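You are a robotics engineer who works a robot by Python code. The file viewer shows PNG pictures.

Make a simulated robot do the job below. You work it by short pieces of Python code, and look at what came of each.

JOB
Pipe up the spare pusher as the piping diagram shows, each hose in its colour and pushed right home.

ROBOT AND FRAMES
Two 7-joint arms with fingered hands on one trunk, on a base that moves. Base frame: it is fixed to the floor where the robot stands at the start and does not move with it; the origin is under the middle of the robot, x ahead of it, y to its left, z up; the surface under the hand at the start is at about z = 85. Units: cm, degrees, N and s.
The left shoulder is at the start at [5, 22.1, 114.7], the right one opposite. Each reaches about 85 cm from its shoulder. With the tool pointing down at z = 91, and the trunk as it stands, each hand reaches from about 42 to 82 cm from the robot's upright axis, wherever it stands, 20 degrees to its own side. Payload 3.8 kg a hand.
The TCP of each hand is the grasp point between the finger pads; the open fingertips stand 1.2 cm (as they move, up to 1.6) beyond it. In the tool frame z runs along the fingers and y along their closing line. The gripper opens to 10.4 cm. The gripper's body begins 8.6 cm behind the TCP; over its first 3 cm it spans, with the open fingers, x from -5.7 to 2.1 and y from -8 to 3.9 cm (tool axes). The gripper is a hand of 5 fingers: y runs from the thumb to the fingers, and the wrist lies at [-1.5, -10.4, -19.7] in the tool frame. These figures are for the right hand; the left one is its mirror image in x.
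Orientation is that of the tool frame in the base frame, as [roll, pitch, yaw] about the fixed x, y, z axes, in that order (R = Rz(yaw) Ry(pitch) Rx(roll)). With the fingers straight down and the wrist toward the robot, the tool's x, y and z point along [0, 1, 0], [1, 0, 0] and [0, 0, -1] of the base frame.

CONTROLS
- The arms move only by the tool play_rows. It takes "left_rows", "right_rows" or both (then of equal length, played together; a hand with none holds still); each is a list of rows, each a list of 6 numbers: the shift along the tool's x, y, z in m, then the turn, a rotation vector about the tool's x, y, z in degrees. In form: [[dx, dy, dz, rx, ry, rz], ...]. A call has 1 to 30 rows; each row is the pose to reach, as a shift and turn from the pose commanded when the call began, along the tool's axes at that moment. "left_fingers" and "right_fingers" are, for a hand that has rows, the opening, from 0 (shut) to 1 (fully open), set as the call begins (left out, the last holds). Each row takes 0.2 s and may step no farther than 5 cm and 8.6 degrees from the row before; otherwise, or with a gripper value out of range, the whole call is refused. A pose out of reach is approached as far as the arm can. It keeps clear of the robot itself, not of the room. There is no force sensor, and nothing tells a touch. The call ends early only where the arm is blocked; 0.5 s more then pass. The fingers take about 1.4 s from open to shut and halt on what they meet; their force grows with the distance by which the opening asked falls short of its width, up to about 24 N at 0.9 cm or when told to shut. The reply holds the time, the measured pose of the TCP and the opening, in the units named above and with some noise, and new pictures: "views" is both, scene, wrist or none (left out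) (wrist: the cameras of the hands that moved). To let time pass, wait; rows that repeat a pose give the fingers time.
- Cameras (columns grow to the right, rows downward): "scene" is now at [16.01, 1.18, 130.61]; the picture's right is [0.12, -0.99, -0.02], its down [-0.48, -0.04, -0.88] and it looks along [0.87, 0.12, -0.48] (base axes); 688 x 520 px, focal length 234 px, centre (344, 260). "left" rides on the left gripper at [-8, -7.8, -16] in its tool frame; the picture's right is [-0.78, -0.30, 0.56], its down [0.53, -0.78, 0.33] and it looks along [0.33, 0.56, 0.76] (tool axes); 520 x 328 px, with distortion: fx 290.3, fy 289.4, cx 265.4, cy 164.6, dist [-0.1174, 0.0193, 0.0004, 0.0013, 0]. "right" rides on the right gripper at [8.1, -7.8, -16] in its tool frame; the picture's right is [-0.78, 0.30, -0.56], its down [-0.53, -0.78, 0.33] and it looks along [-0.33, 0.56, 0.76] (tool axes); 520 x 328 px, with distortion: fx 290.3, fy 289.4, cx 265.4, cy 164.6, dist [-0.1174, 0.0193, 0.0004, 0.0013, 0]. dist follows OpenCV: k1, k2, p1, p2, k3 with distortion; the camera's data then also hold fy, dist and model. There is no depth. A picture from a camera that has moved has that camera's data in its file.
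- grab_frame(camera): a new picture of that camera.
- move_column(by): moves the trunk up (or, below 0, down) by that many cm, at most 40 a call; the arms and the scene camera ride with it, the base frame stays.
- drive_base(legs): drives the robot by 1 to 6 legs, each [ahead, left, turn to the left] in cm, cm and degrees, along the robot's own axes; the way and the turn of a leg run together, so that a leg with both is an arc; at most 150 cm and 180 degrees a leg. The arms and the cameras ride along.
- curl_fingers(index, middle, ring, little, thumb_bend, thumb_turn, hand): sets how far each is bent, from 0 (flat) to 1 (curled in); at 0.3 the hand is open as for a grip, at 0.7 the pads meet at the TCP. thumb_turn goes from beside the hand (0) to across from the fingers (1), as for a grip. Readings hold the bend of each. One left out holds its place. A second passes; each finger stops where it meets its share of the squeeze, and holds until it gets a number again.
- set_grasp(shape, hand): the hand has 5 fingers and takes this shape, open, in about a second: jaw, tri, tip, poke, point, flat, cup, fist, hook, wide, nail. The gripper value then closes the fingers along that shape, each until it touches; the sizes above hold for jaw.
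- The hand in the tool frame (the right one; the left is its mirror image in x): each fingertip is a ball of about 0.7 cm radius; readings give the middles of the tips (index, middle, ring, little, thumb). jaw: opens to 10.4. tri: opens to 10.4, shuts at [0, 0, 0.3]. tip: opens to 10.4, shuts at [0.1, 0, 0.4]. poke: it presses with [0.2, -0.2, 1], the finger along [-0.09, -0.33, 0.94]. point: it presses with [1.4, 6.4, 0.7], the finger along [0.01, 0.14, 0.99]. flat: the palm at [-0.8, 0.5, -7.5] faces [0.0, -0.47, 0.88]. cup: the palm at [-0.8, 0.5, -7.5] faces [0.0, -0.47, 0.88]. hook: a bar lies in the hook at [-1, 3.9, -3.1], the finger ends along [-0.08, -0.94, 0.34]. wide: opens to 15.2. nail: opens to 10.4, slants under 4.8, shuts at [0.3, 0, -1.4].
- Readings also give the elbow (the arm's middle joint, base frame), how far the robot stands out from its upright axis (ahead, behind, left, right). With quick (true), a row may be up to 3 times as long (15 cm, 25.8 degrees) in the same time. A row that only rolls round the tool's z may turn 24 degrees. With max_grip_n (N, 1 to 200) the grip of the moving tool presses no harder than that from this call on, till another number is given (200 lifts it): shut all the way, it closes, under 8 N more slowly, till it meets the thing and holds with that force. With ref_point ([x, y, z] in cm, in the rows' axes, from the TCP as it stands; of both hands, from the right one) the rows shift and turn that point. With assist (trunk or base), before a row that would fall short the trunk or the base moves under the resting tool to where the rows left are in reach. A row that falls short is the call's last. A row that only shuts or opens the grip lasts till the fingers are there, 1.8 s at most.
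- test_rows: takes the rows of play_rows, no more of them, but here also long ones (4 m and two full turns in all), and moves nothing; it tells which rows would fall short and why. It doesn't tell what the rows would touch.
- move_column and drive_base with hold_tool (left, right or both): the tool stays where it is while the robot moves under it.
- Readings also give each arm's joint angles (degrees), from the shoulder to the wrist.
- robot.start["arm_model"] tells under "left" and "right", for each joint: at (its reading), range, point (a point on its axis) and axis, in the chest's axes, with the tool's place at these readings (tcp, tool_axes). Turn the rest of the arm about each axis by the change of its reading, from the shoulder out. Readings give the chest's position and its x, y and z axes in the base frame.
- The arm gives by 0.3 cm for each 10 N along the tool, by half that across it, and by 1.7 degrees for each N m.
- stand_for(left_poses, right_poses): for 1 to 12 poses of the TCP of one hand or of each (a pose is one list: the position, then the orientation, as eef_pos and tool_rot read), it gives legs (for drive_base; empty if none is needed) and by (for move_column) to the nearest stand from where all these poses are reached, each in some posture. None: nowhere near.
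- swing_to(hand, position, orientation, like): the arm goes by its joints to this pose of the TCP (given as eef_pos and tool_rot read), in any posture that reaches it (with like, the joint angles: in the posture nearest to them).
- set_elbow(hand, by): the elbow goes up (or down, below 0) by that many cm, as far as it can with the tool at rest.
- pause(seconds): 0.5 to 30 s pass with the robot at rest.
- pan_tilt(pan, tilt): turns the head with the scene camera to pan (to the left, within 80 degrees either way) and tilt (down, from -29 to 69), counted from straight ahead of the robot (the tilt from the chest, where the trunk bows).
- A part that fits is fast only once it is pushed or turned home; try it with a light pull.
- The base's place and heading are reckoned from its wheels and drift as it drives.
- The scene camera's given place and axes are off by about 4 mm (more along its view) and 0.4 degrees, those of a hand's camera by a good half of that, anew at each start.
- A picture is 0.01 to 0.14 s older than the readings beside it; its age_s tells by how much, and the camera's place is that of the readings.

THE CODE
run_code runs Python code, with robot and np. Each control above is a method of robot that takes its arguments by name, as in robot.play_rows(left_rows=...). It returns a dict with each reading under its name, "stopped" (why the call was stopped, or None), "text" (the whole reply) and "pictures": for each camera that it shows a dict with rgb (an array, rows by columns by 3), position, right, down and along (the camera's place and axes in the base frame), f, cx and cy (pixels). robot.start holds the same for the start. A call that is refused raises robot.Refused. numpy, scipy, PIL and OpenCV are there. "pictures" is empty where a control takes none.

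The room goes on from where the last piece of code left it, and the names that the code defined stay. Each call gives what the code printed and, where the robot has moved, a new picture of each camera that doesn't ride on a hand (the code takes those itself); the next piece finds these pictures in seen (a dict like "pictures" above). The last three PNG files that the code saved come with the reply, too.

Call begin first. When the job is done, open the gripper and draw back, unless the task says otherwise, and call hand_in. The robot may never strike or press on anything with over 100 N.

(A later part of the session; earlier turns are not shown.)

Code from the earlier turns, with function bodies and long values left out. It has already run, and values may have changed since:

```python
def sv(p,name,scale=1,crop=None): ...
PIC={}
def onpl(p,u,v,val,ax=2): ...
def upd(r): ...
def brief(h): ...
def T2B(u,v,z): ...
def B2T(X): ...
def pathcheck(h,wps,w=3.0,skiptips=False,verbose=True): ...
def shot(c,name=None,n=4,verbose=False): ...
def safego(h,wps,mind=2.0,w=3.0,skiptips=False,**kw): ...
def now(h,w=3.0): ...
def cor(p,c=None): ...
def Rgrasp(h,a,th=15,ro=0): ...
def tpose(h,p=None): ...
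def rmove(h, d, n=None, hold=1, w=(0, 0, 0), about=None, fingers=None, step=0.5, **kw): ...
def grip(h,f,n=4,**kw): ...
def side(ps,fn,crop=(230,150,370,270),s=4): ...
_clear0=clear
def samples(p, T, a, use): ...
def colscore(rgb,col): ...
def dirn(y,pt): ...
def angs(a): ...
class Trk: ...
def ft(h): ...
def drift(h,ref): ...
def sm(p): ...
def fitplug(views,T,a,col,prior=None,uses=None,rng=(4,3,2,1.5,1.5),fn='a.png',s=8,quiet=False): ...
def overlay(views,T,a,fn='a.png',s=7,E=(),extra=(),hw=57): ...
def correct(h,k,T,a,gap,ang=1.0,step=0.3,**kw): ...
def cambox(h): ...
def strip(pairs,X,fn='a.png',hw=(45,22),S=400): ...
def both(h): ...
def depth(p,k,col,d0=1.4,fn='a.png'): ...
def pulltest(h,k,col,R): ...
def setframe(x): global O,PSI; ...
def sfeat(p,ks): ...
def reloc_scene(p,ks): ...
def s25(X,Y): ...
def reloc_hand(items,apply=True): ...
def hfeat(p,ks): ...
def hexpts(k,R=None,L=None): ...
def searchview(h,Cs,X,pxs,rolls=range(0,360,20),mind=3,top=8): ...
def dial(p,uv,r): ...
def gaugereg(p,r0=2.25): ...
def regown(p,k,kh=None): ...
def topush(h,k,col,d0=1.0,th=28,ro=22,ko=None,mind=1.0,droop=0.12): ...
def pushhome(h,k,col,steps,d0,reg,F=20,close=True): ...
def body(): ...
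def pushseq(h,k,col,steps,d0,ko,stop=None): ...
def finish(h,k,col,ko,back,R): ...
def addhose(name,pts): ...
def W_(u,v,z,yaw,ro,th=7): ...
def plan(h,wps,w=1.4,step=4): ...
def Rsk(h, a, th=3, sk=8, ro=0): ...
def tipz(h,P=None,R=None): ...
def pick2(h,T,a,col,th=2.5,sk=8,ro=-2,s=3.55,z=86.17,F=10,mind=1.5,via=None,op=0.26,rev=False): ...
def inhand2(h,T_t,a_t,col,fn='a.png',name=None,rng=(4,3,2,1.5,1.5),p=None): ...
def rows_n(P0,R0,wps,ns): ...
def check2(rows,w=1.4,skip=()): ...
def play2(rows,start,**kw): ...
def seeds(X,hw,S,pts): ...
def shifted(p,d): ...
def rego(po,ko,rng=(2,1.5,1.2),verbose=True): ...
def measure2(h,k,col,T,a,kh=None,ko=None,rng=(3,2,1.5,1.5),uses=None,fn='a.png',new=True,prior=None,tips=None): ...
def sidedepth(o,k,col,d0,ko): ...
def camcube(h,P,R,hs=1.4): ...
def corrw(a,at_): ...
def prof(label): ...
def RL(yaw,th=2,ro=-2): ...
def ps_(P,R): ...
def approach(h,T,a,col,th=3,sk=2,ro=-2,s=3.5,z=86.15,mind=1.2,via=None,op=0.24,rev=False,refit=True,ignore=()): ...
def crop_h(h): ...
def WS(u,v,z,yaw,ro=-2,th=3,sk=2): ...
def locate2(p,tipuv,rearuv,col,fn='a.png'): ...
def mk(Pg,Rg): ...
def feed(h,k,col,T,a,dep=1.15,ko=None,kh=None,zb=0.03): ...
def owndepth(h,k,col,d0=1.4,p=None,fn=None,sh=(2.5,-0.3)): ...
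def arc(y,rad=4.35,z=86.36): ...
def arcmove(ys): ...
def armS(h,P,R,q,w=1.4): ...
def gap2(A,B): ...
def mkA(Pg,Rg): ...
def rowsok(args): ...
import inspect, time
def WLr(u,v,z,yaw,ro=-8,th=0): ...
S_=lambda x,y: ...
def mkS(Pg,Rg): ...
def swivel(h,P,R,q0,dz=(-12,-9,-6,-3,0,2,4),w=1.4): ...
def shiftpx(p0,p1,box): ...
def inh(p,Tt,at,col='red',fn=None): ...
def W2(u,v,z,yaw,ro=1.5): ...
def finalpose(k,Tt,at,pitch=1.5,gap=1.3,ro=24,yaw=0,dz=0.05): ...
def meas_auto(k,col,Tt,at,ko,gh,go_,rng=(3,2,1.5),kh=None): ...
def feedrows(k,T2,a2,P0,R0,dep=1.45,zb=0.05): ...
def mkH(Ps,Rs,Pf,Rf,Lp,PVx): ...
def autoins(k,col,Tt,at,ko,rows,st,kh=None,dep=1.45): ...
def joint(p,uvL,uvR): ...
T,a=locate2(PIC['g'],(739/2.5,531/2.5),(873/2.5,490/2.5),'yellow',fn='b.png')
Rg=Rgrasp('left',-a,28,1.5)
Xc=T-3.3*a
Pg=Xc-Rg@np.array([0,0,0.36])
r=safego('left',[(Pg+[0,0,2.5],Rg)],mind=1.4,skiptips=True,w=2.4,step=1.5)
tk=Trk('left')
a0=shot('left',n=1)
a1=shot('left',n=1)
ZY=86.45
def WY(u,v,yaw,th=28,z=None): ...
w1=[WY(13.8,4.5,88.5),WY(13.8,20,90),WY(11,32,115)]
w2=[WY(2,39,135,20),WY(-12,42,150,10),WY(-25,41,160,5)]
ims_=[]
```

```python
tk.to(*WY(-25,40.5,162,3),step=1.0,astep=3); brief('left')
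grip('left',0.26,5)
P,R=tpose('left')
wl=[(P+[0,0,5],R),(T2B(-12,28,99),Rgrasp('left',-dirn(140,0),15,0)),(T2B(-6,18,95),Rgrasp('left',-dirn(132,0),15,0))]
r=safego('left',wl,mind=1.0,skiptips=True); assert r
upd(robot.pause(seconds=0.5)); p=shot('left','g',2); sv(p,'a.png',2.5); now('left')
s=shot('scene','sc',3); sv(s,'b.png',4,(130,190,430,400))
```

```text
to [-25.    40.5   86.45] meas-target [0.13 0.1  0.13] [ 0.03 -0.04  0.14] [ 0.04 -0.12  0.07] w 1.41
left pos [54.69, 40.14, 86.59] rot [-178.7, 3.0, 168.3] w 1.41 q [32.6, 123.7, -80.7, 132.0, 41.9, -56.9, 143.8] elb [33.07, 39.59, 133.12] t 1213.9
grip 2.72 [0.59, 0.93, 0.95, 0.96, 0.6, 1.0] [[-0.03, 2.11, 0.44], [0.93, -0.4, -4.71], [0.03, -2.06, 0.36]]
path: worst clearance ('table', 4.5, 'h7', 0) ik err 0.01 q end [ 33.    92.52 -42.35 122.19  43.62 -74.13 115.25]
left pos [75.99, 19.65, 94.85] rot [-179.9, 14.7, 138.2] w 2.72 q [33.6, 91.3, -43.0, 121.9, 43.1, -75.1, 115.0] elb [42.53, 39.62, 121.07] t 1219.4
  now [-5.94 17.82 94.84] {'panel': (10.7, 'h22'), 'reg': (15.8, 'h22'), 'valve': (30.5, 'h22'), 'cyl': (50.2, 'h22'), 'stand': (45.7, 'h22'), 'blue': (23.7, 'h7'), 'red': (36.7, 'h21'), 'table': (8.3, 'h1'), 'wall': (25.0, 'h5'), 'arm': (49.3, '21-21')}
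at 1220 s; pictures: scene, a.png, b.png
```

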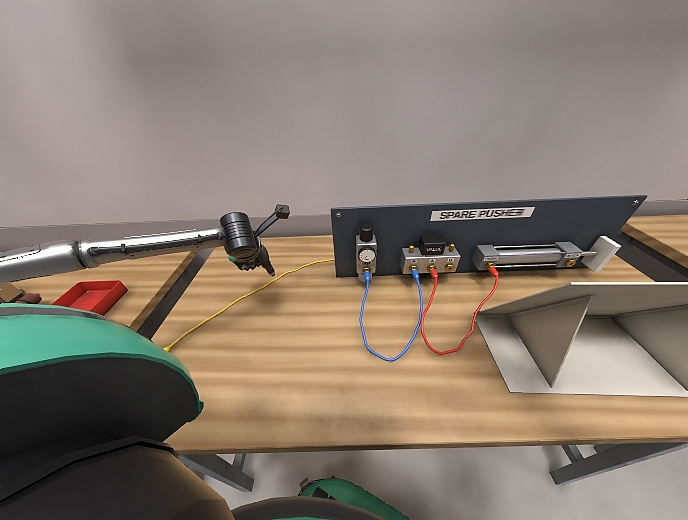

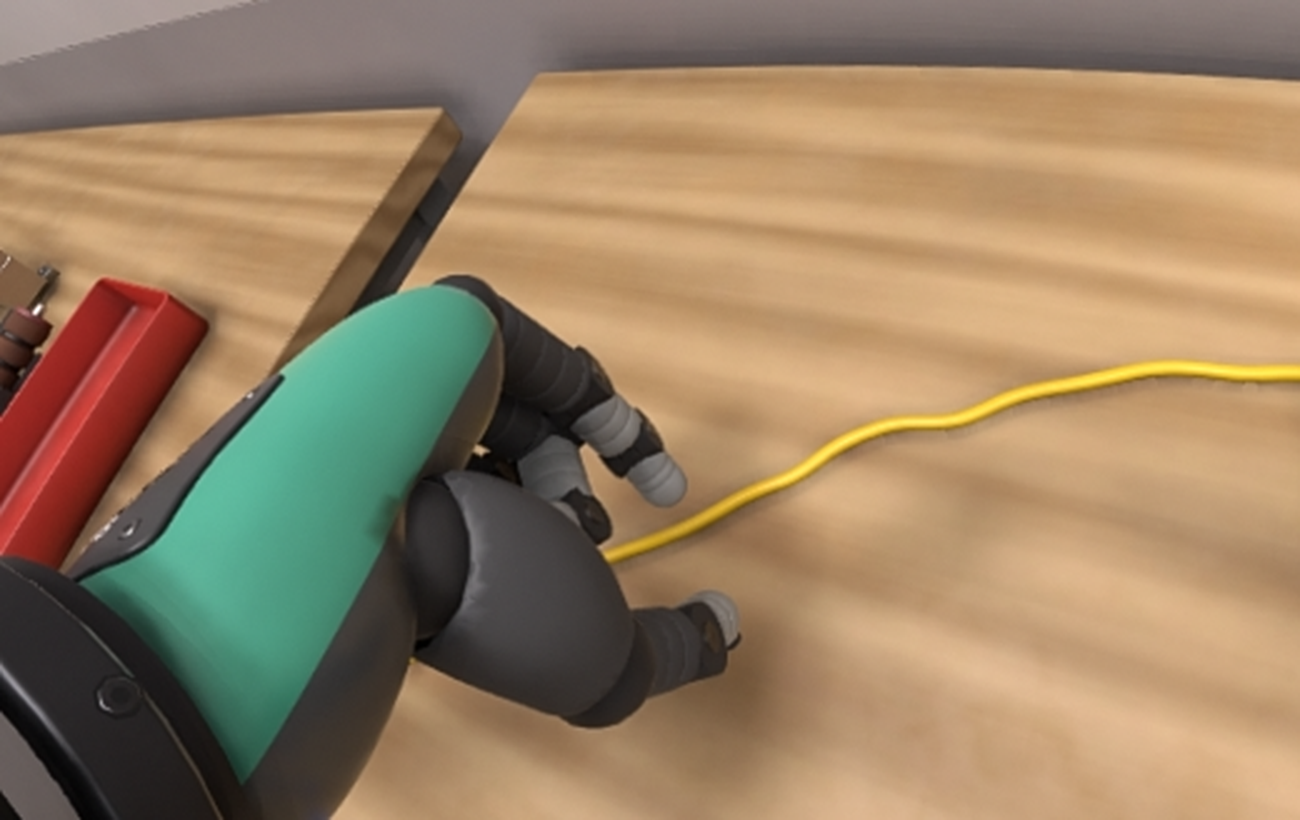

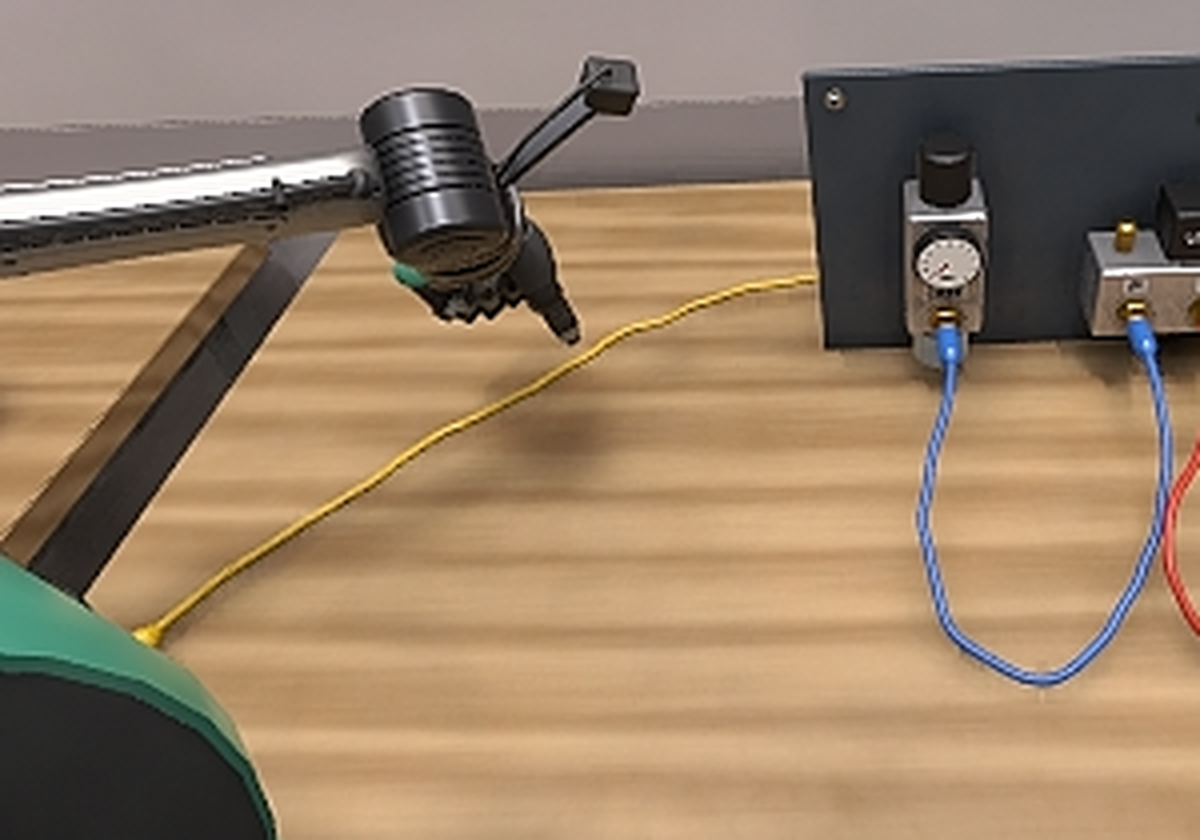

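```python
pc=cor(PIC['g']); H=[onpl(pc,x/2.5,y/2.5,85.5) for x,y in [(615,556),(680,530),(745,495),(790,477),(850,440),(950,421),(1170,369),(1295,373)]]
print([B2T(x).round(1).tolist() for x in H])
X=H[2]; d_=(H[1]-H[3]); yaw=angs(d_/np.linalg.norm(d_))[0]; print(yaw)
upd(robot.set_grasp(shape='tri',hand='left')); grip('left',0.17,4)
def NL(yaw): return Rgrasp('left',-dirn(yaw,0),2,1)
Pg=X.copy(); Pg[2]=86.35; Rg=NL(yaw)
print(_clear0('left',Pg,Rg,2,None,True))
w2=[(T2B(1,26,86.4),NL(140)),(T2B(7,37,86.4),NL(135))]
plan('left',[(Pg,Rg)]+w2,step=8)
r=safego('left',[(Pg+[0,0,2.0],Rg)],1.2,skiptips=True,step=2,w=1.8); assert r
tk=Trk('left')
for dz in(0.6,0): tk.to(Pg+[0,0,dz],Rg)
a0=shot('left',n=1); grip('left',0.0,6,max_grip_n=3); a1=shot('left',n=1)
side([a0,a1],'a.png',(200,120,380,300),4.5)
```

```text
[[-5.5, 24.5, 85.5], [-3.6, 22.2, 85.5], [-1.4, 20.2, 85.5], [-0.2, 18.6, 85.5], [1.9, 16.8, 85.5], [3.6, 13.3, 85.5], [7.6, 6.1, 85.5], [8.4, 2.0, 85.5]]
133.4806821507616
grip 1.88 [0.63, 0.63, 0.95, 0.96, 0.62, 1.0] [[-0.82, 1.55, 0.34], [0.97, 1.6, 0.37], [-0.05, -1.7, 0.25]]
{'panel': (5.8, 'h22'), 'reg': (12.4, 'h22'), 'valve': (26.4, 'h22'), 'cyl': (47.2, 'h22'), 'stand': (46.3, 'h22'), 'blue': (17.8, 'h22'), 'red': (35.1, 'h21'), 'table': (1.8, 'h7'), 'wall': (20.0, 'h5')}
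[-4. 19. 91.] [ 35.  81. -45. 111.  40. -79. 107.] [-36.  39. 117.] 0.0 {'table': (4.1, 'h1')}
[-1. 20. 86.] [ 38.  72. -48.  98.  36. -81.  99.] [-34.  37. 113.] 0.0 {'table': (-0.1, 'h1')}
[ 1. 26. 86.] [ 38.  73. -47.  90.  39. -78.  97.] [-34.  37. 114.] 0.0 {'table': (-0.0, 'h1')}
[ 4. 31. 86.] [ 39.  74. -46.  80.  42. -69.  87.] [-34.  38. 114.] 0.0 {'table': (-0.0, 'h1')}
[ 7. 37. 86.] [ 41.  72. -45.  66.  45. -61.  73.] [-33.  37. 114.] 0.0 {'table': (-0.0, 'h1')}
path: worst clearance ('table', 3.8, 'h7', 2) ik err 0.01 q end [ 38.74  72.96 -46.25 100.08  37.82 -83.27  97.51]
left pos [80.17, 22.37, 88.19] rot [-178.9, 2.1, 139.7] w 1.87 q [37.2, 72.5, -44.3, 100.2, 37.4, -83.7, 97.3] elb [45.98, 35.84, 113.02] t 1224.8
to [-1.43 20.16 86.95] meas-target [-0.07 -0.02  0.03] [-0.1   0.05  0.05] [-0.22 -0.1  -0.02] w 1.87
to [-1.43 20.16 86.35] meas-target [0.04 0.12 0.12] [-0.02  0.07  0.22] [ 0.25  0.04 -0.  ] w 1.87
grip 0.02 [0.71, 0.71, 0.98, 1.0, 0.7, 1.0] [[-0.9, 0.19, 0.39], [0.94, 0.4, 0.29], [-0.01, -0.39, 0.32]]
at 1229 s; pictures: scene, a.png
```

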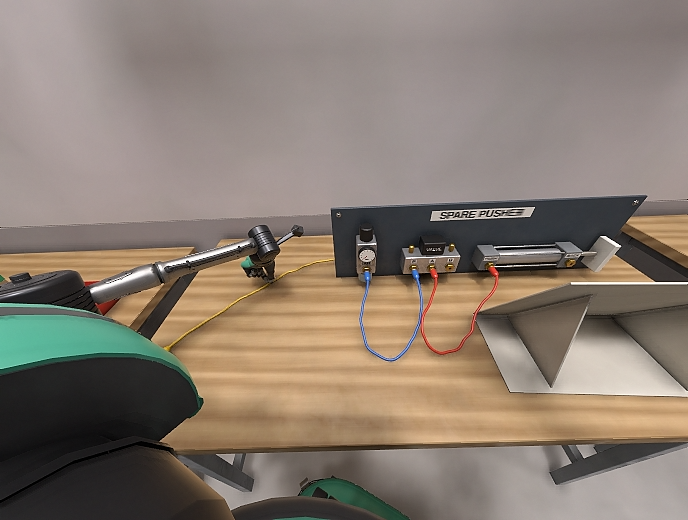

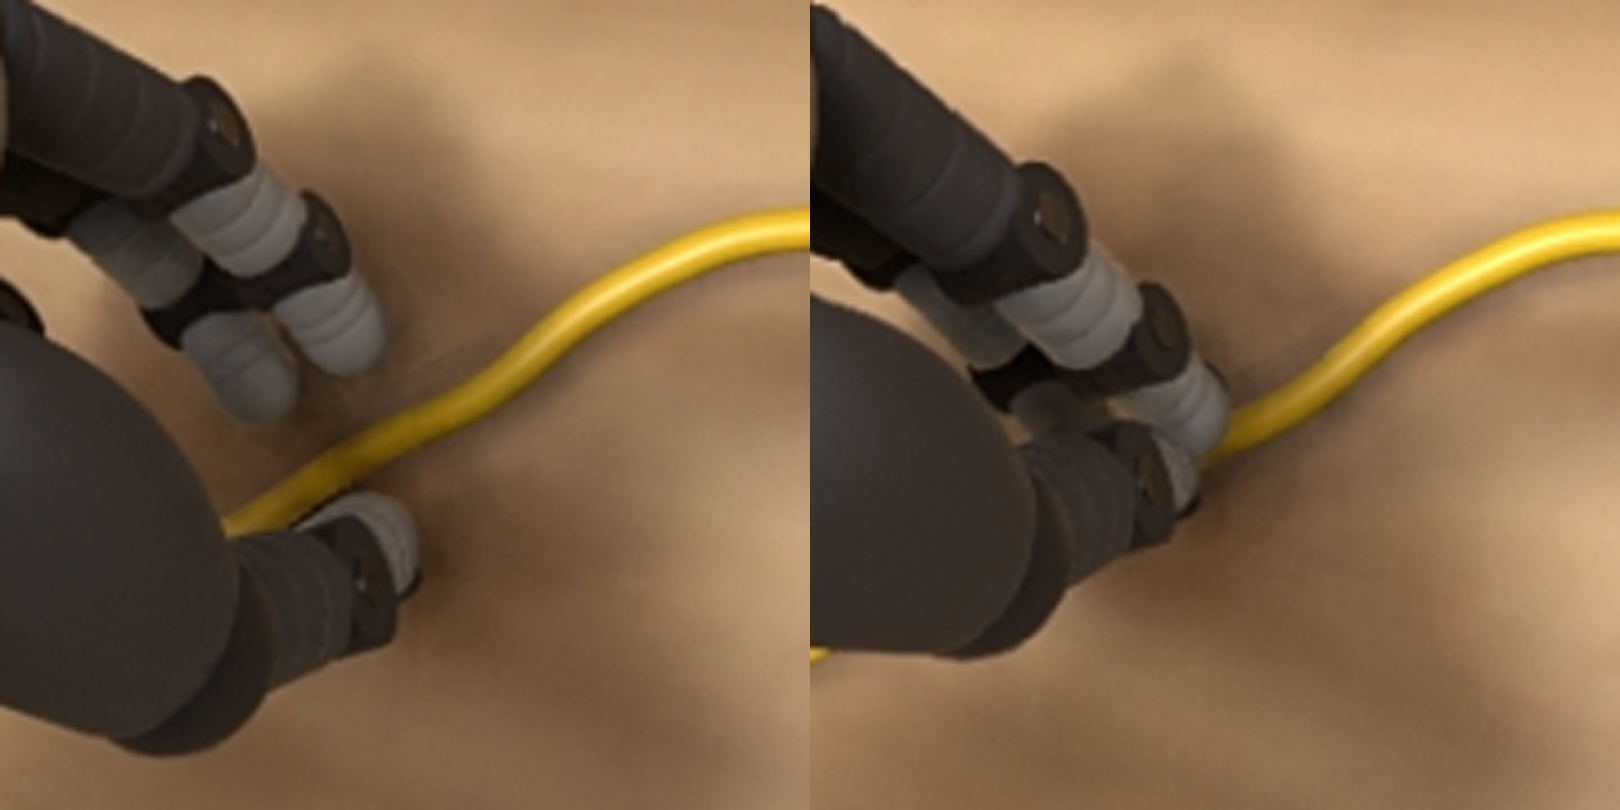

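```python
ims_=[]
for w_ in [(T2B(2.5,26.5,86.38),NL(138)),(T2B(5.5,33,86.38),NL(140)),(T2B(7,39,86.38),NL(140))]:
    tk.to(*w_,step=0.6,astep=2); ims_.append(shot('left',n=1))
print(ft('left'))
side(ims_,'a.png',(150,40,520,328),1.45)
s=shot('scene','sc',3); sv(s,'b.png',4,(130,190,430,400))
```

```text
to [ 2.5  26.5  86.38] meas-target [-0.09  0.01  0.12] [0.04 0.02 0.2 ] [ 0.04  0.08 -0.14] w 0.02
to [ 5.5  33.   86.38] meas-target [ 0.06 -0.11  0.17] [-0.06 -0.04  0.18] [-0.09  0.21 -0.2 ] w 0.02
to [ 7.   39.   86.38] meas-target [-0.07 -0.02  0.12] [-0.04 -0.02  0.09] [ 0.06  0.18 -0.16] w 0.02
[[-0.8, -0.02, 0.23], [0.0, -0.44, 0.26]]
at 1238 s; pictures: scene, a.png, b.png
```

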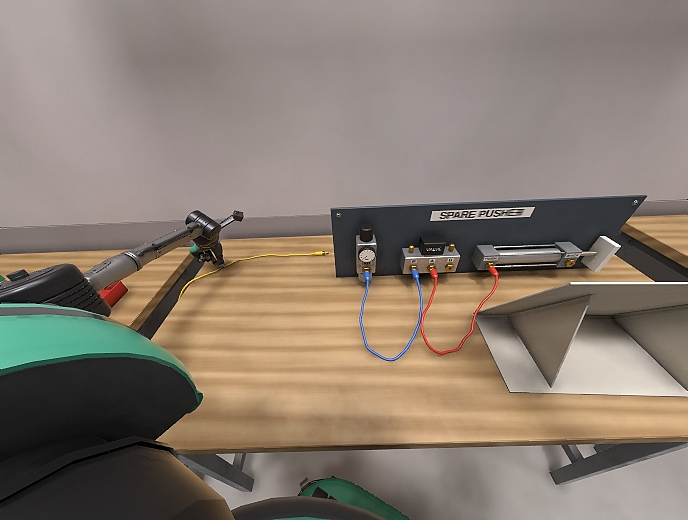

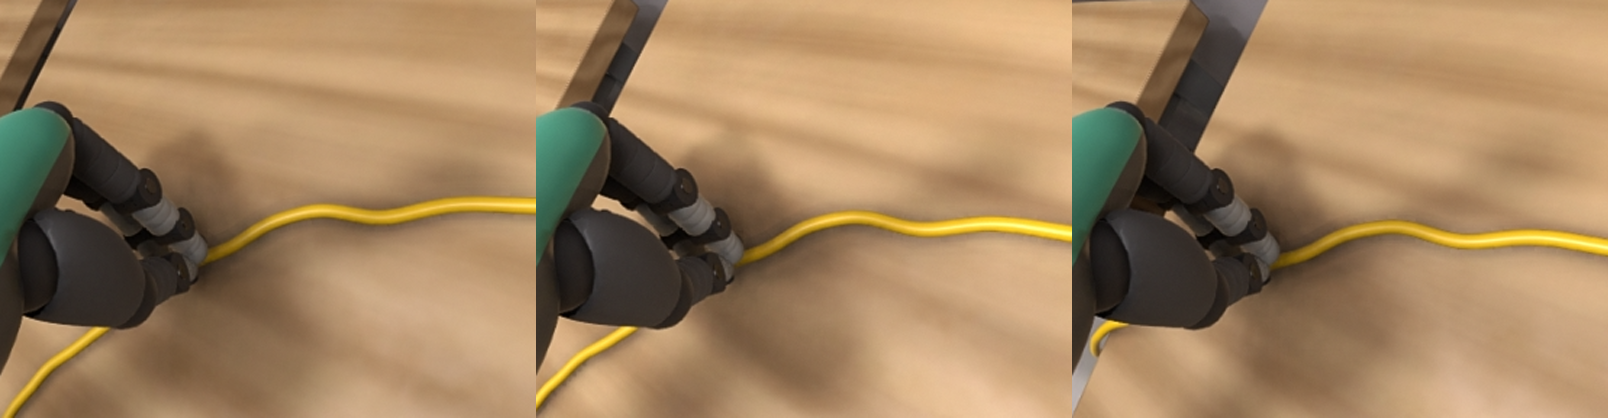

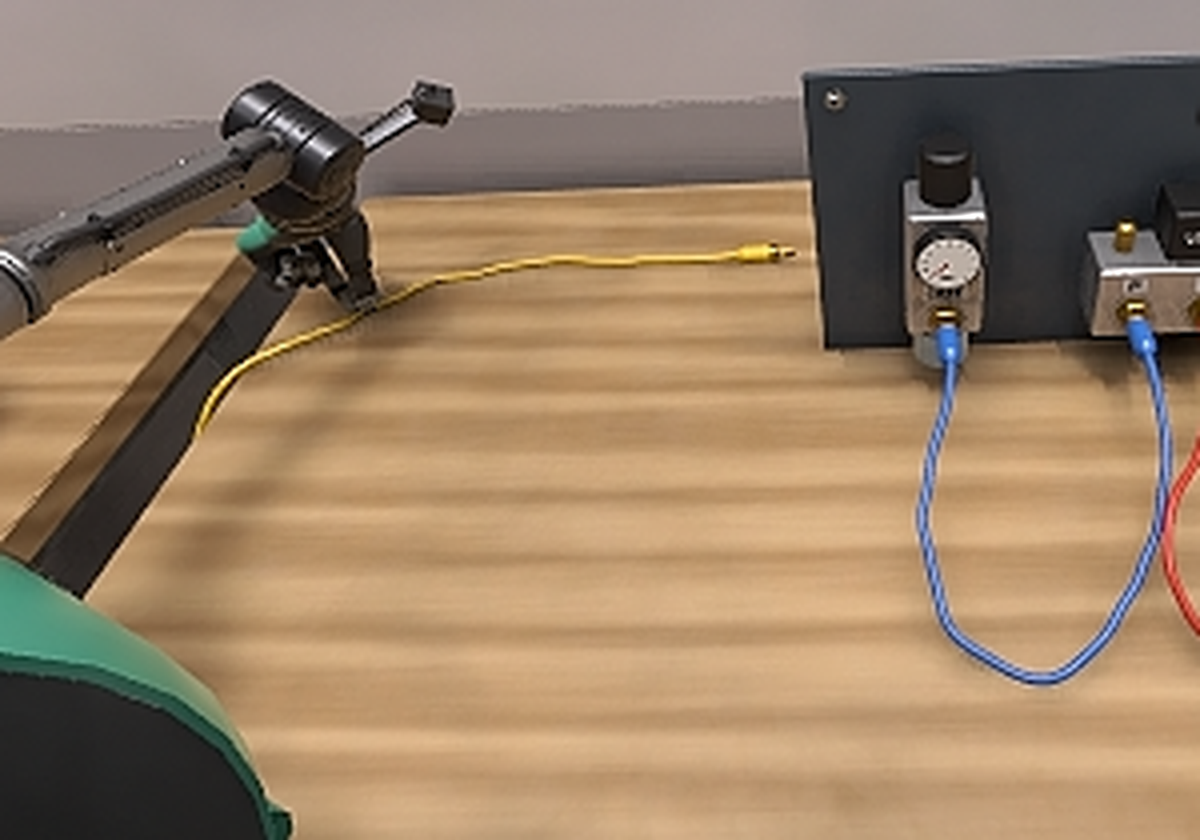

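```python
w3=[(T2B(-1,40.5,86.36),NL(132)),(T2B(-9,41,86.36),NL(125)),(T2B(-16.5,36.5,86.36),NL(125)),(T2B(-21,28,86.36),NL(122))]
plan('left',w3,step=8)
ims_=[]
for w_ in w3[:2]:
    tk.to(*w_,step=0.6,astep=2); ims_.append(shot('left',n=1))
print(ft('left'))
side(ims_,'a.png',(100,40,520,328),1.8)
s=shot('scene','sc',3); sv(s,'b.png',4,(130,190,430,400))
```

```text
[ 3. 40. 86.] [ 30.  83. -43.  76.  51. -57.  80.] [-36.  40. 117.] 0.0 {'table': (0.0, 'h1')}
[-1. 40. 86.] [ 25.  95. -50.  86.  55. -48.  86.] [-38.  42. 122.] 0.0 {'table': (-0.0, 'h1')}
[-5. 41. 86.] [ 24. 104. -58.  96.  54. -40.  93.] [-40.  42. 126.] 0.0 {'table': (-0.0, 'h1')}
[-9. 41. 86.] [ 25. 111. -65. 104.  48. -34. 100.] [-42.  42. 129.] 0.0 {'table': (-0.0, 'h1')}
[-13.  39.  86.] [ 28. 115. -70. 114.  39. -37. 110.] [-43.  42. 130.] 0.0 {'table': (-0.0, 'h1')}
[-16.  36.  86.] [ 30. 118. -75. 123.  32. -40. 117.] [-45.  42. 132.] 0.0 {'table': (-0.0, 'h1')}
[-19.  32.  86.] [ 31. 118. -75. 131.  28. -47. 121.] [-45.  42. 131.] 0.0 {'table': (-0.0, 'h1')}
[-21.  28.  86.] [ 32. 115. -74. 138.  25. -55. 124.] [-44.  43. 130.] 0.0 {'table': (-0.0, 'h1')}
to [-1.   40.5  86.36] meas-target [0.11 0.11 0.2 ] [0.07 0.07 0.18] [ 0.19 -0.01 -0.21] w 0.02
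to [-9.   41.   86.36] meas-target [0.17 0.18 0.17] [0.18 0.06 0.3 ] [ 0.4  -0.48 -0.06] w 0.02
[[-0.84, 0.12, 0.27], [-0.04, -0.39, 0.24]]
at 1248 s; pictures: scene, a.png, b.png
```

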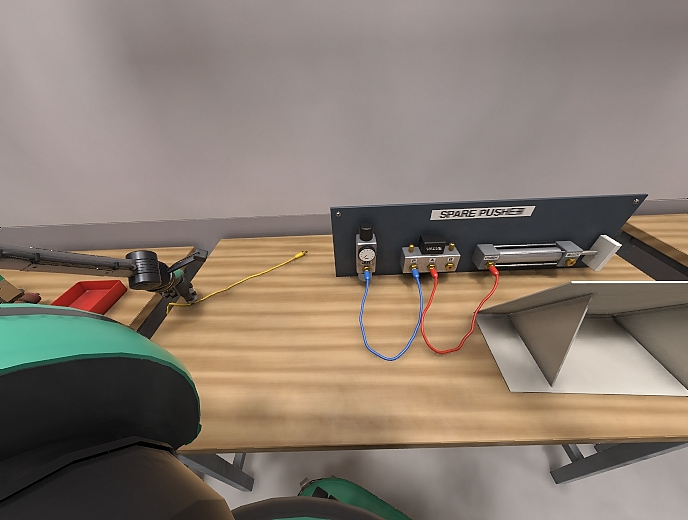

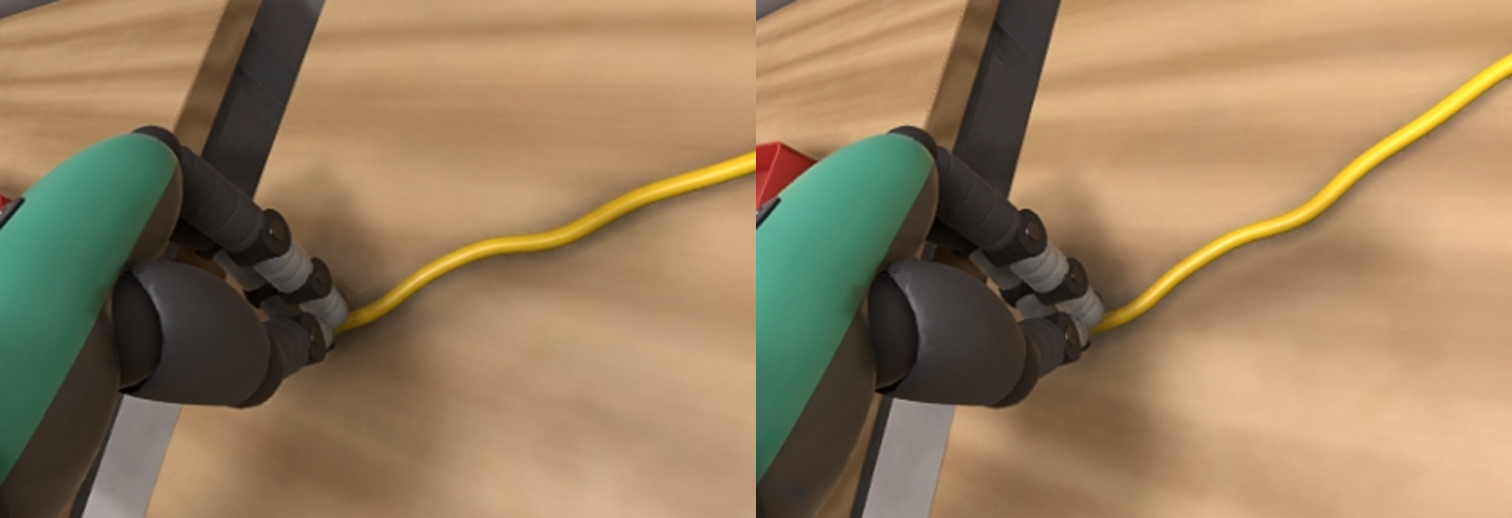

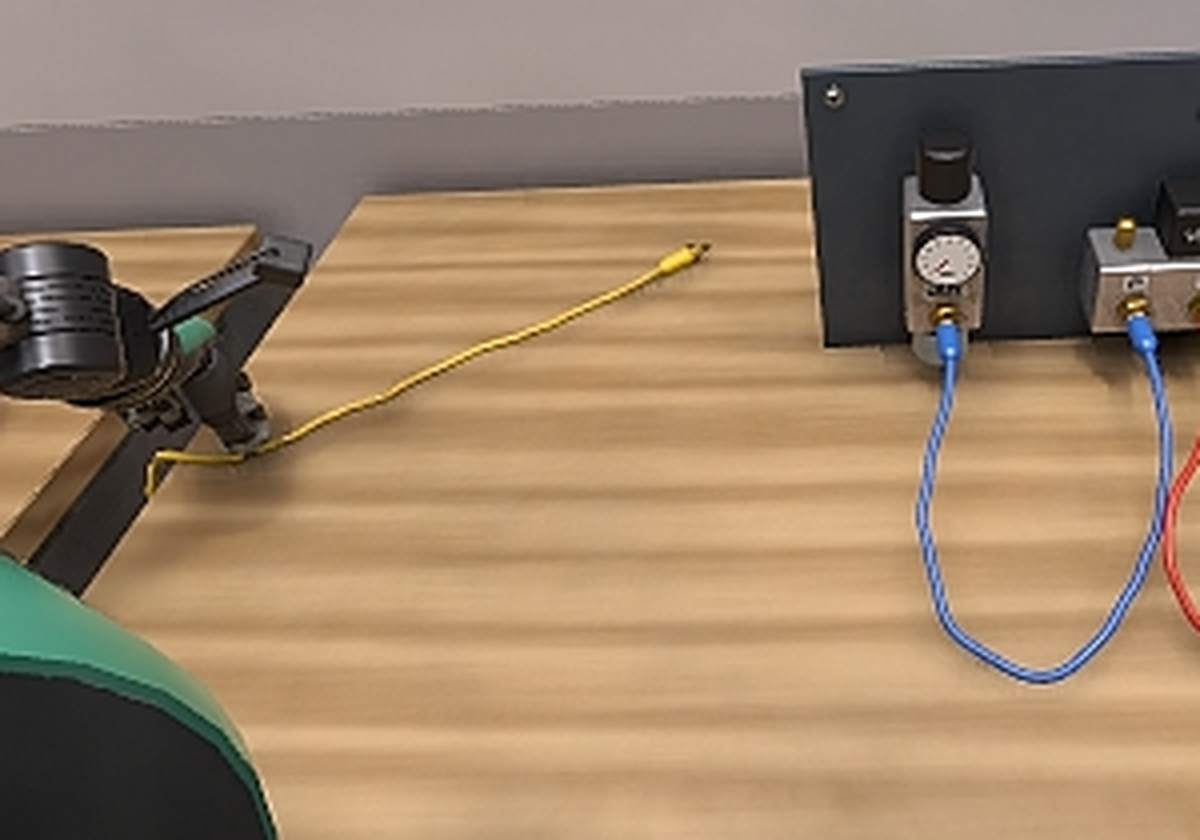

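```python
ims_=[]
for w_ in w3[2:]:
    tk.to(*w_,step=0.6,astep=2); ims_.append(shot('left',n=1))
print(ft('left')); brief('left')
side(ims_,'a.png',(100,40,520,328),1.8)
s=shot('scene','sc',3); sv(s,'b.png',4,(130,190,430,400))
```

```text
to [-16.5   36.5   86.36] meas-target [0.12 0.05 0.09] [0.02 0.09 0.22] [ 0.39 -0.17 -0.05] w 0.02
to [-21.    28.    86.36] meas-target [0.1  0.29 0.16] [0.08 0.23 0.09] [ 0.37 -0.27  0.24] w 0.02
[[-0.82, 0.12, 0.32], [-0.07, -0.25, 0.18]]
left pos [60.02, 28.41, 86.45] rot [-179.6, 1.9, 128.5] w 0.02 q [28.7, 116.5, -71.5, 138.4, 24.9, -54.4, 126.2] elb [36.0, 39.8, 130.72] t 1255.6
at 1256 s; pictures: scene, a.png, b.png
```

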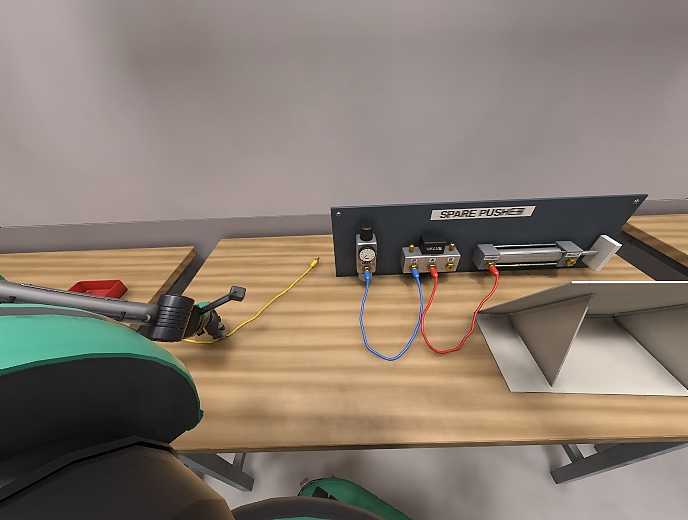

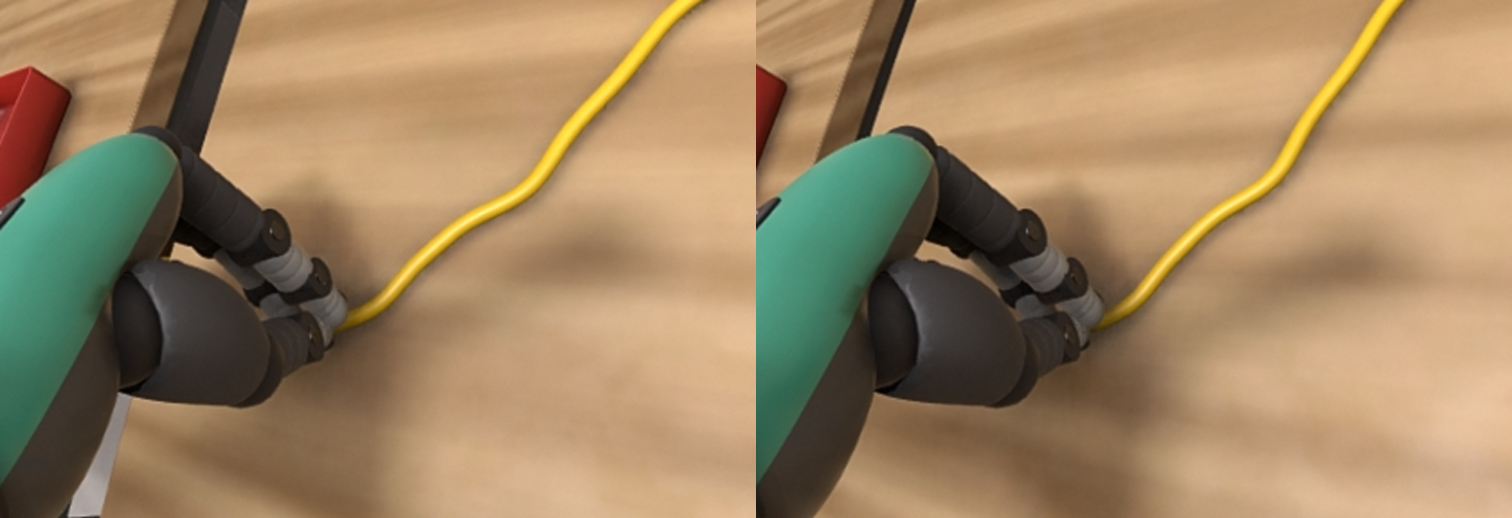

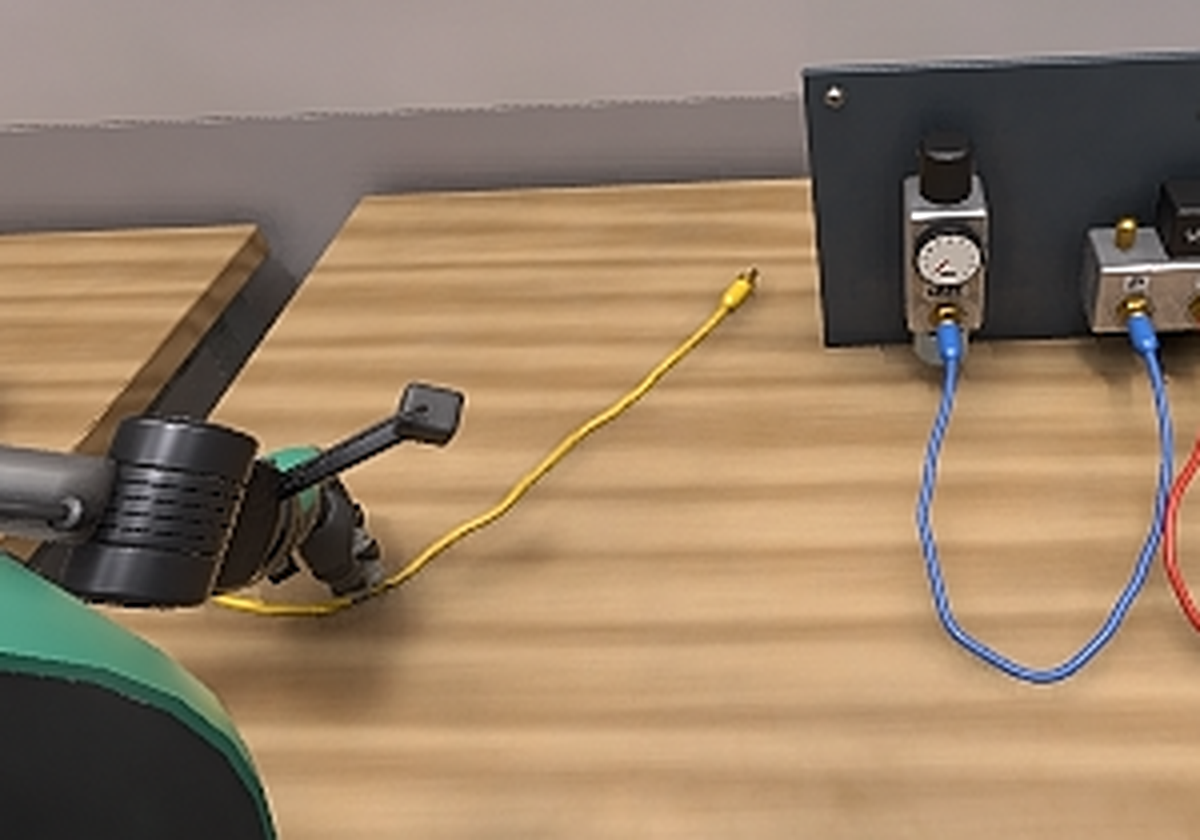

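```python
w_=(T2B(-22.5,21,86.36),NL(140)); plan('left',[w_],step=4)
tk.to(*w_,step=0.5,astep=1.5); print(ft('left')); brief('left')
sv(shot('left',n=1),'a.png',2)
s=shot('scene','sc',3); sv(s,'b.png',4,(130,190,430,400))
sv(shot('right',n=1),'c.png',2)
```

```text
[-22.  25.  86.] [ 30. 108. -67. 141.  31. -70. 131.] [-42.  43. 127.] 0.0 {'table': (0.0, 'h1')}
[-22.  21.  86.] [ 32.  97. -64. 141.  35. -86. 137.] [-39.  42. 122.] 0.0 {'table': (-0.0, 'h1')}
to [-22.5   21.    86.36] meas-target [-0.16  0.2   0.17] [-0.    0.24  0.08] [ 0.41  0.   -0.09] w 0.02
[[-0.73, 0.01, 0.28], [0.12, -0.3, 0.23]]
left pos [59.19, 21.29, 86.44] rot [-179.2, 1.8, 146.1] w 0.02 q [31.7, 97.6, -63.8, 141.2, 35.4, -86.3, 136.8] elb [40.26, 40.28, 122.53] t 1259.7
at 1260 s; pictures: scene, a.png, b.png, c.png
```

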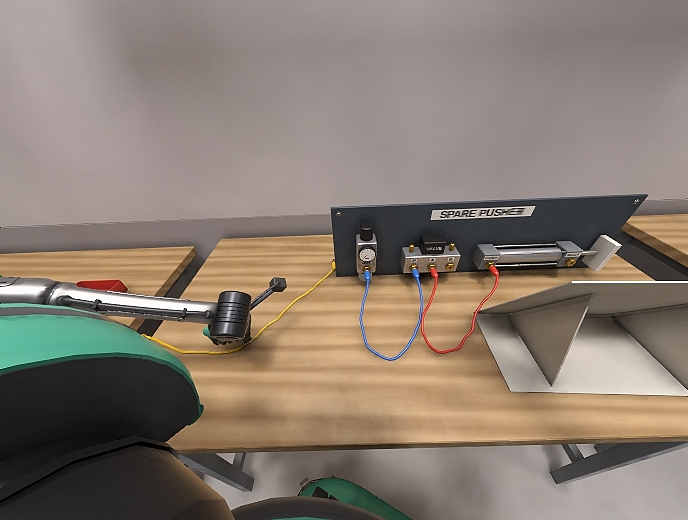

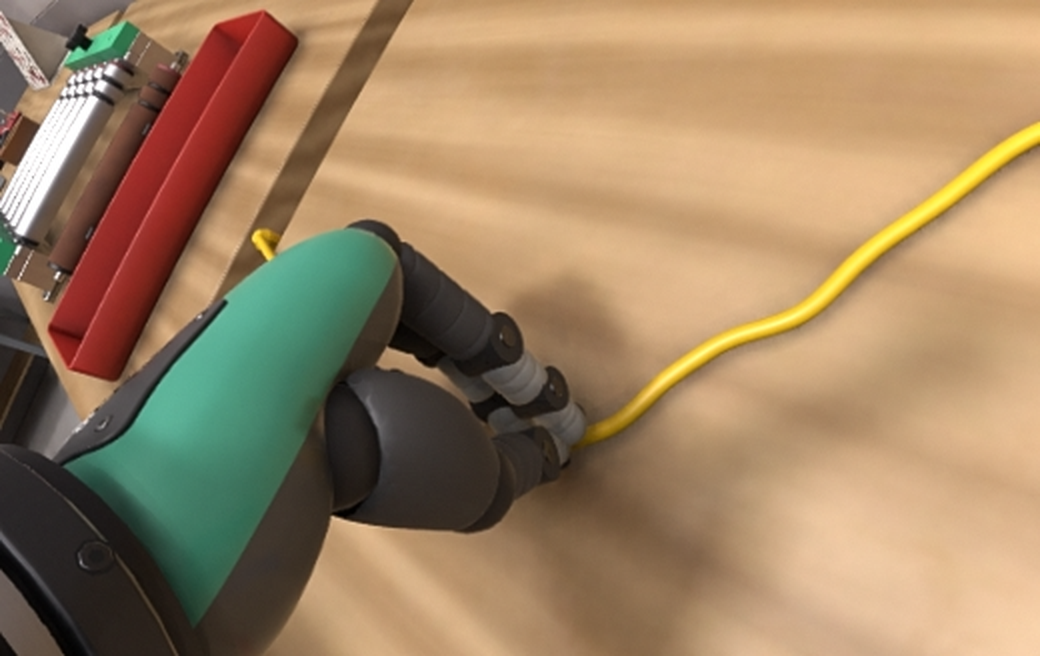

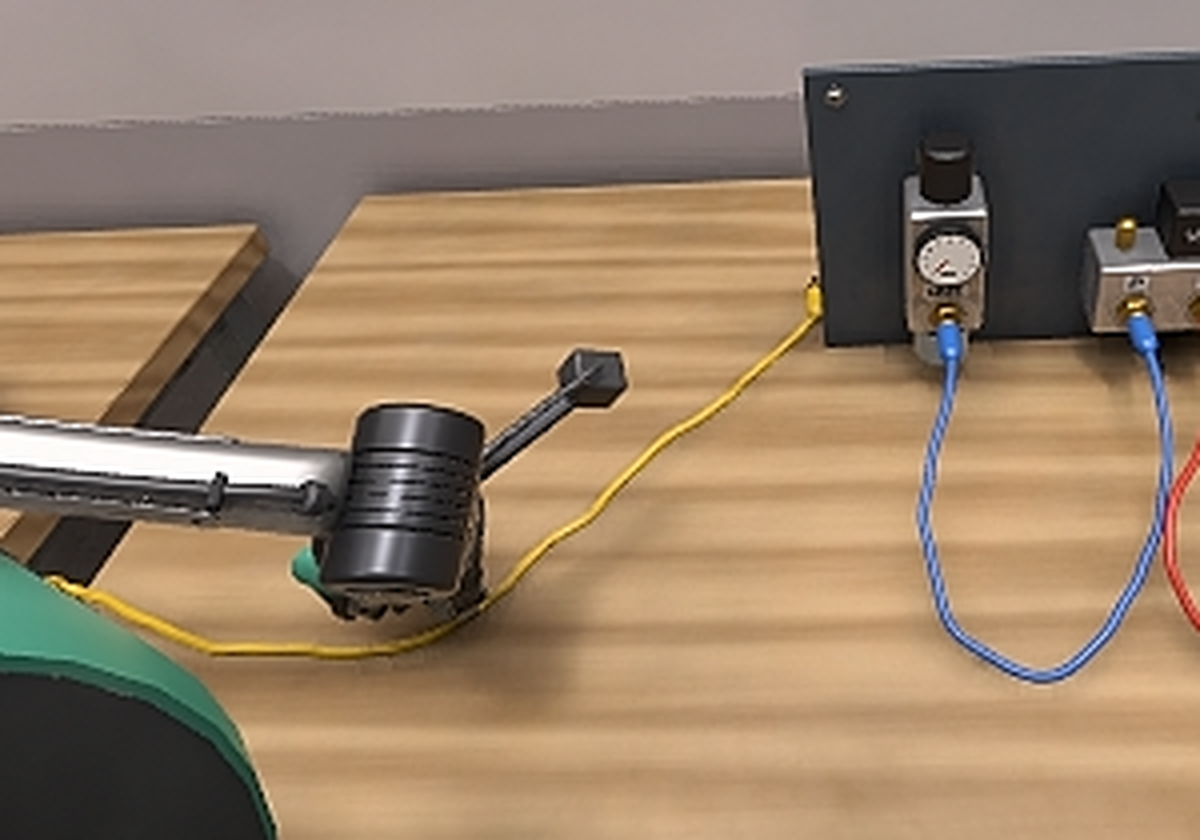

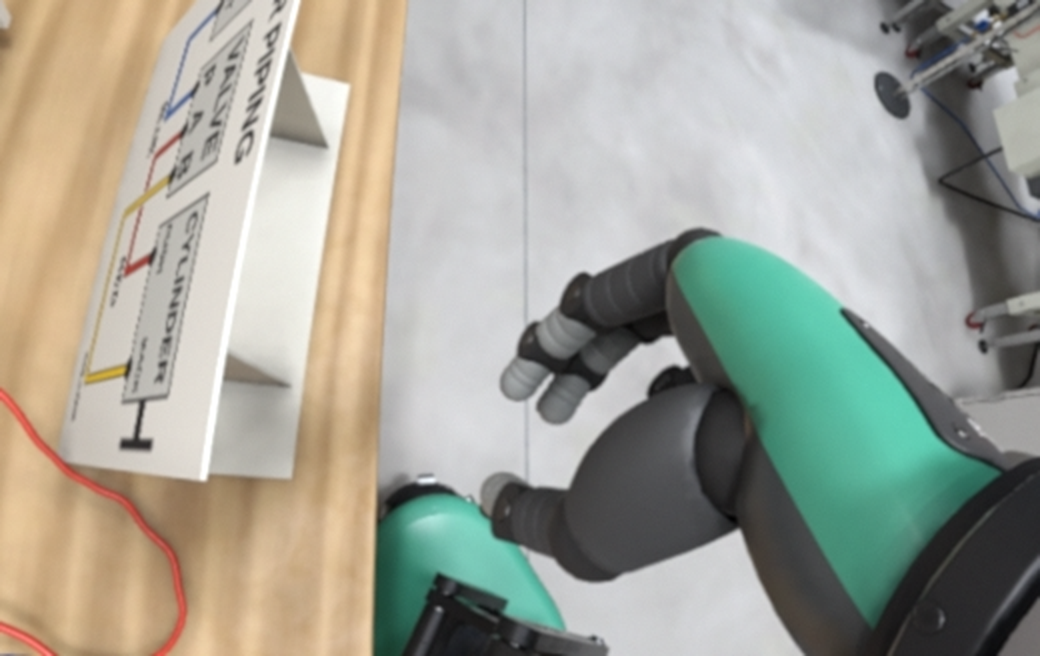

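```python
grip('left',0.17,5); s0=shot('scene',n=1)
P,R=tpose('left'); rmove('left',[0,0,2.5],step=0.8); upd(robot.pause(seconds=1.5)); s1=shot('scene',n=2)
side([s0,s1],'b.png',(130,230,380,400),3.2)
wl=[(T2B(-16,22,97),NL(120)),(T2B(-12,20,98),NL(40)),(T2B(-11,16,95),NL(-35))]
plan('left',wl,step=10)
```

```text
grip 1.84 [0.63, 0.63, 0.95, 0.96, 0.63, 1.0] [[-0.94, 1.64, 0.44], [0.8, 1.59, 0.42], [-0.03, -1.69, 0.3]]
rmove left asked [0.  0.  2.5] got [ 0.09 -0.18  2.4 ] rot [-0.1  -0.19 -0.01] at [-22.47  20.83  88.63] w 1.84
[-19.  21.  93.] [ 38. 108. -58. 143.  45. -78. 121.] [-42.  43. 127.] 0.0 {}
[-16.  22.  97.] [ 42. 114. -54. 139.  53. -69. 104.] [-44.  43. 130.] 0.0 {}
[-15.  22.  97.] [ 42. 118. -56. 138.  54. -56.  91.] [-46.  43. 131.] 0.0 {}
[-15.  21.  97.] [ 42. 121. -57. 136.  57. -44.  76.] [-47.  43. 132.] 0.0 {}
[-14.  21.  98.] [ 40. 122. -57. 132.  67. -33.  56.] [-47.  42. 133.] 0.0 {}
[-13.  21.  98.] [ 42. 120. -58. 128.  85. -29.  27.] [-47.  43. 132.] 0.0 {}
[-13.  20.  98.] [ 50. 116. -63. 122. 103. -33.  -3.] [-46.  43. 129.] 0.0 {}
[-12.  20.  98.] [ 55. 111. -65. 115. 115. -40. -27.] [-45.  44. 127.] 0.0 {}
[-12.  19.  98.] [ 58. 106. -66. 110. 121. -48. -43.] [-43.  44. 125.] 0.0 {}
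[-12.  19.  97.] [ 59. 101. -66. 105. 125. -56. -56.] [-41.  43. 124.] 0.0 {}
[-12.  18.  96.] [ 60.  95. -65.  99. 126. -64. -67.] [-39.  42. 122.] 0.0 {}
[-11.  17.  96.] [ 61.  90. -64.  94. 125. -73. -77.] [-37.  41. 120.] 0.0 {}
[-11.  17.  96.] [ 62.  84. -63.  89. 123. -82. -86.] [-35.  39. 119.] 0.0 {}
[-11.  16.  95.] [ 64.  78. -64.  84. 120. -90. -94.] [-33.  38. 118.] 0.0 {}
at 1265 s; pictures: scene, b.png
```

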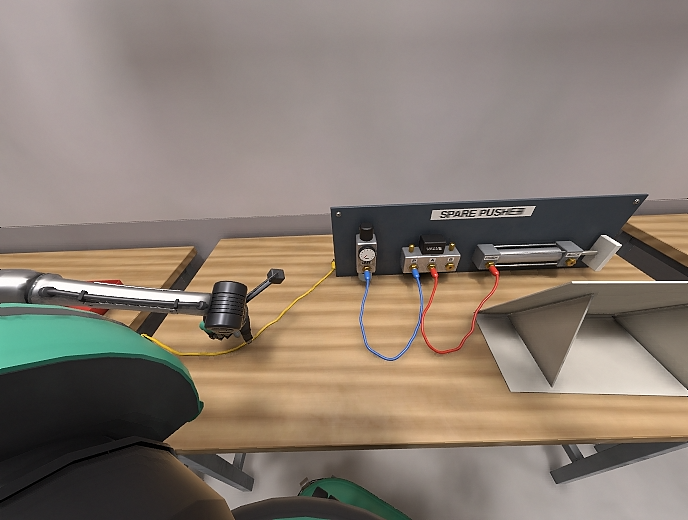

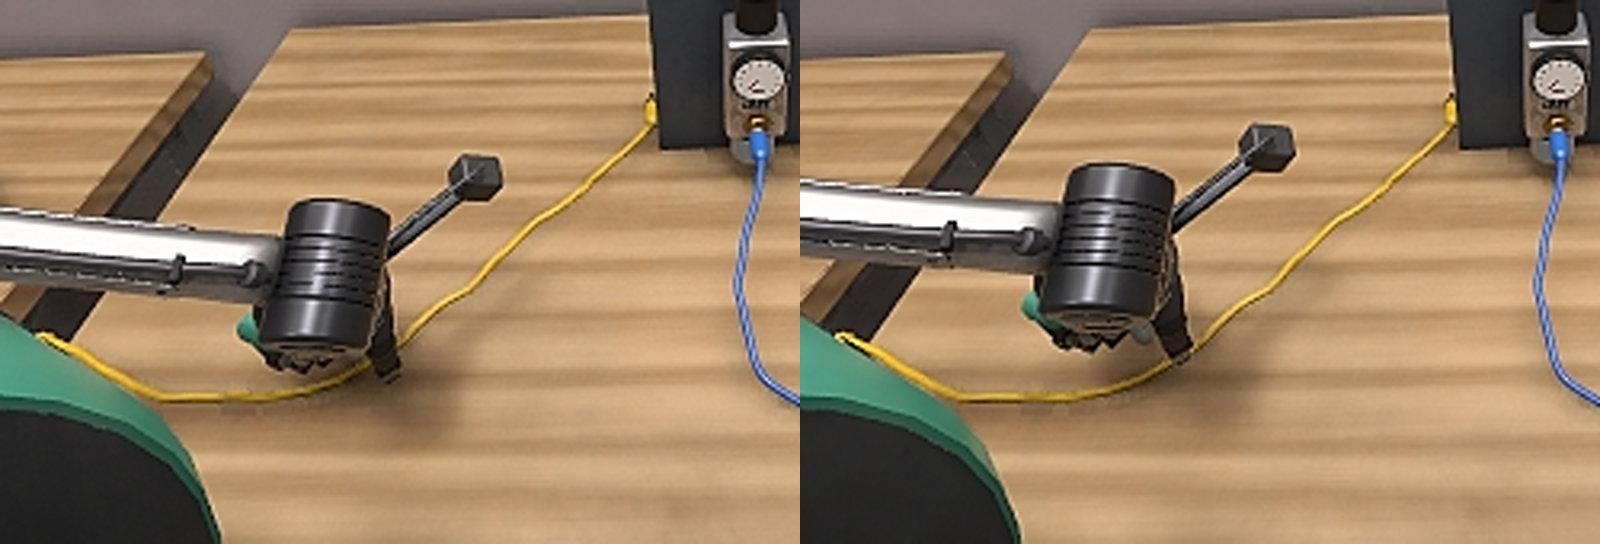

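```python
r=safego('left',[(T2B(-18,21,94),NL(135)),(T2B(-9,14,97),Rgrasp('left',-dirn(125,0),18,0))],2.5); assert r
upd(robot.pause(seconds=0.5)); p=shot('left','g',2); sv(p,'a.png',2.5); now('left')
```

```text
path: worst clearance ('table', 3.9, 'h1', 0) ik err 0.01 q end [ 42.94  94.93 -50.73 130.84  43.25 -72.56 116.21]
left pos [73.46, 15.48, 97.02] rot [-180.0, 17.9, 131.3] w 1.84 q [42.0, 94.8, -49.6, 130.6, 43.6, -72.7, 116.0] elb [41.23, 40.1, 122.28] t 1266.7
  now [-8.95 13.96 96.98] {'panel': (13.7, 'h22'), 'reg': (16.8, 'h22'), 'valve': (30.3, 'h22'), 'cyl': (49.2, 'h22'), 'stand': (42.1, 'h22'), 'blue': (20.5, 'h2'), 'red': (33.9, 'h7'), 'table': (10.4, 'h1'), 'wall': (27.8, 'h5'), 'arm': (45.7, '21-21')}
at 1267 s; pictures: scene, a.png
```

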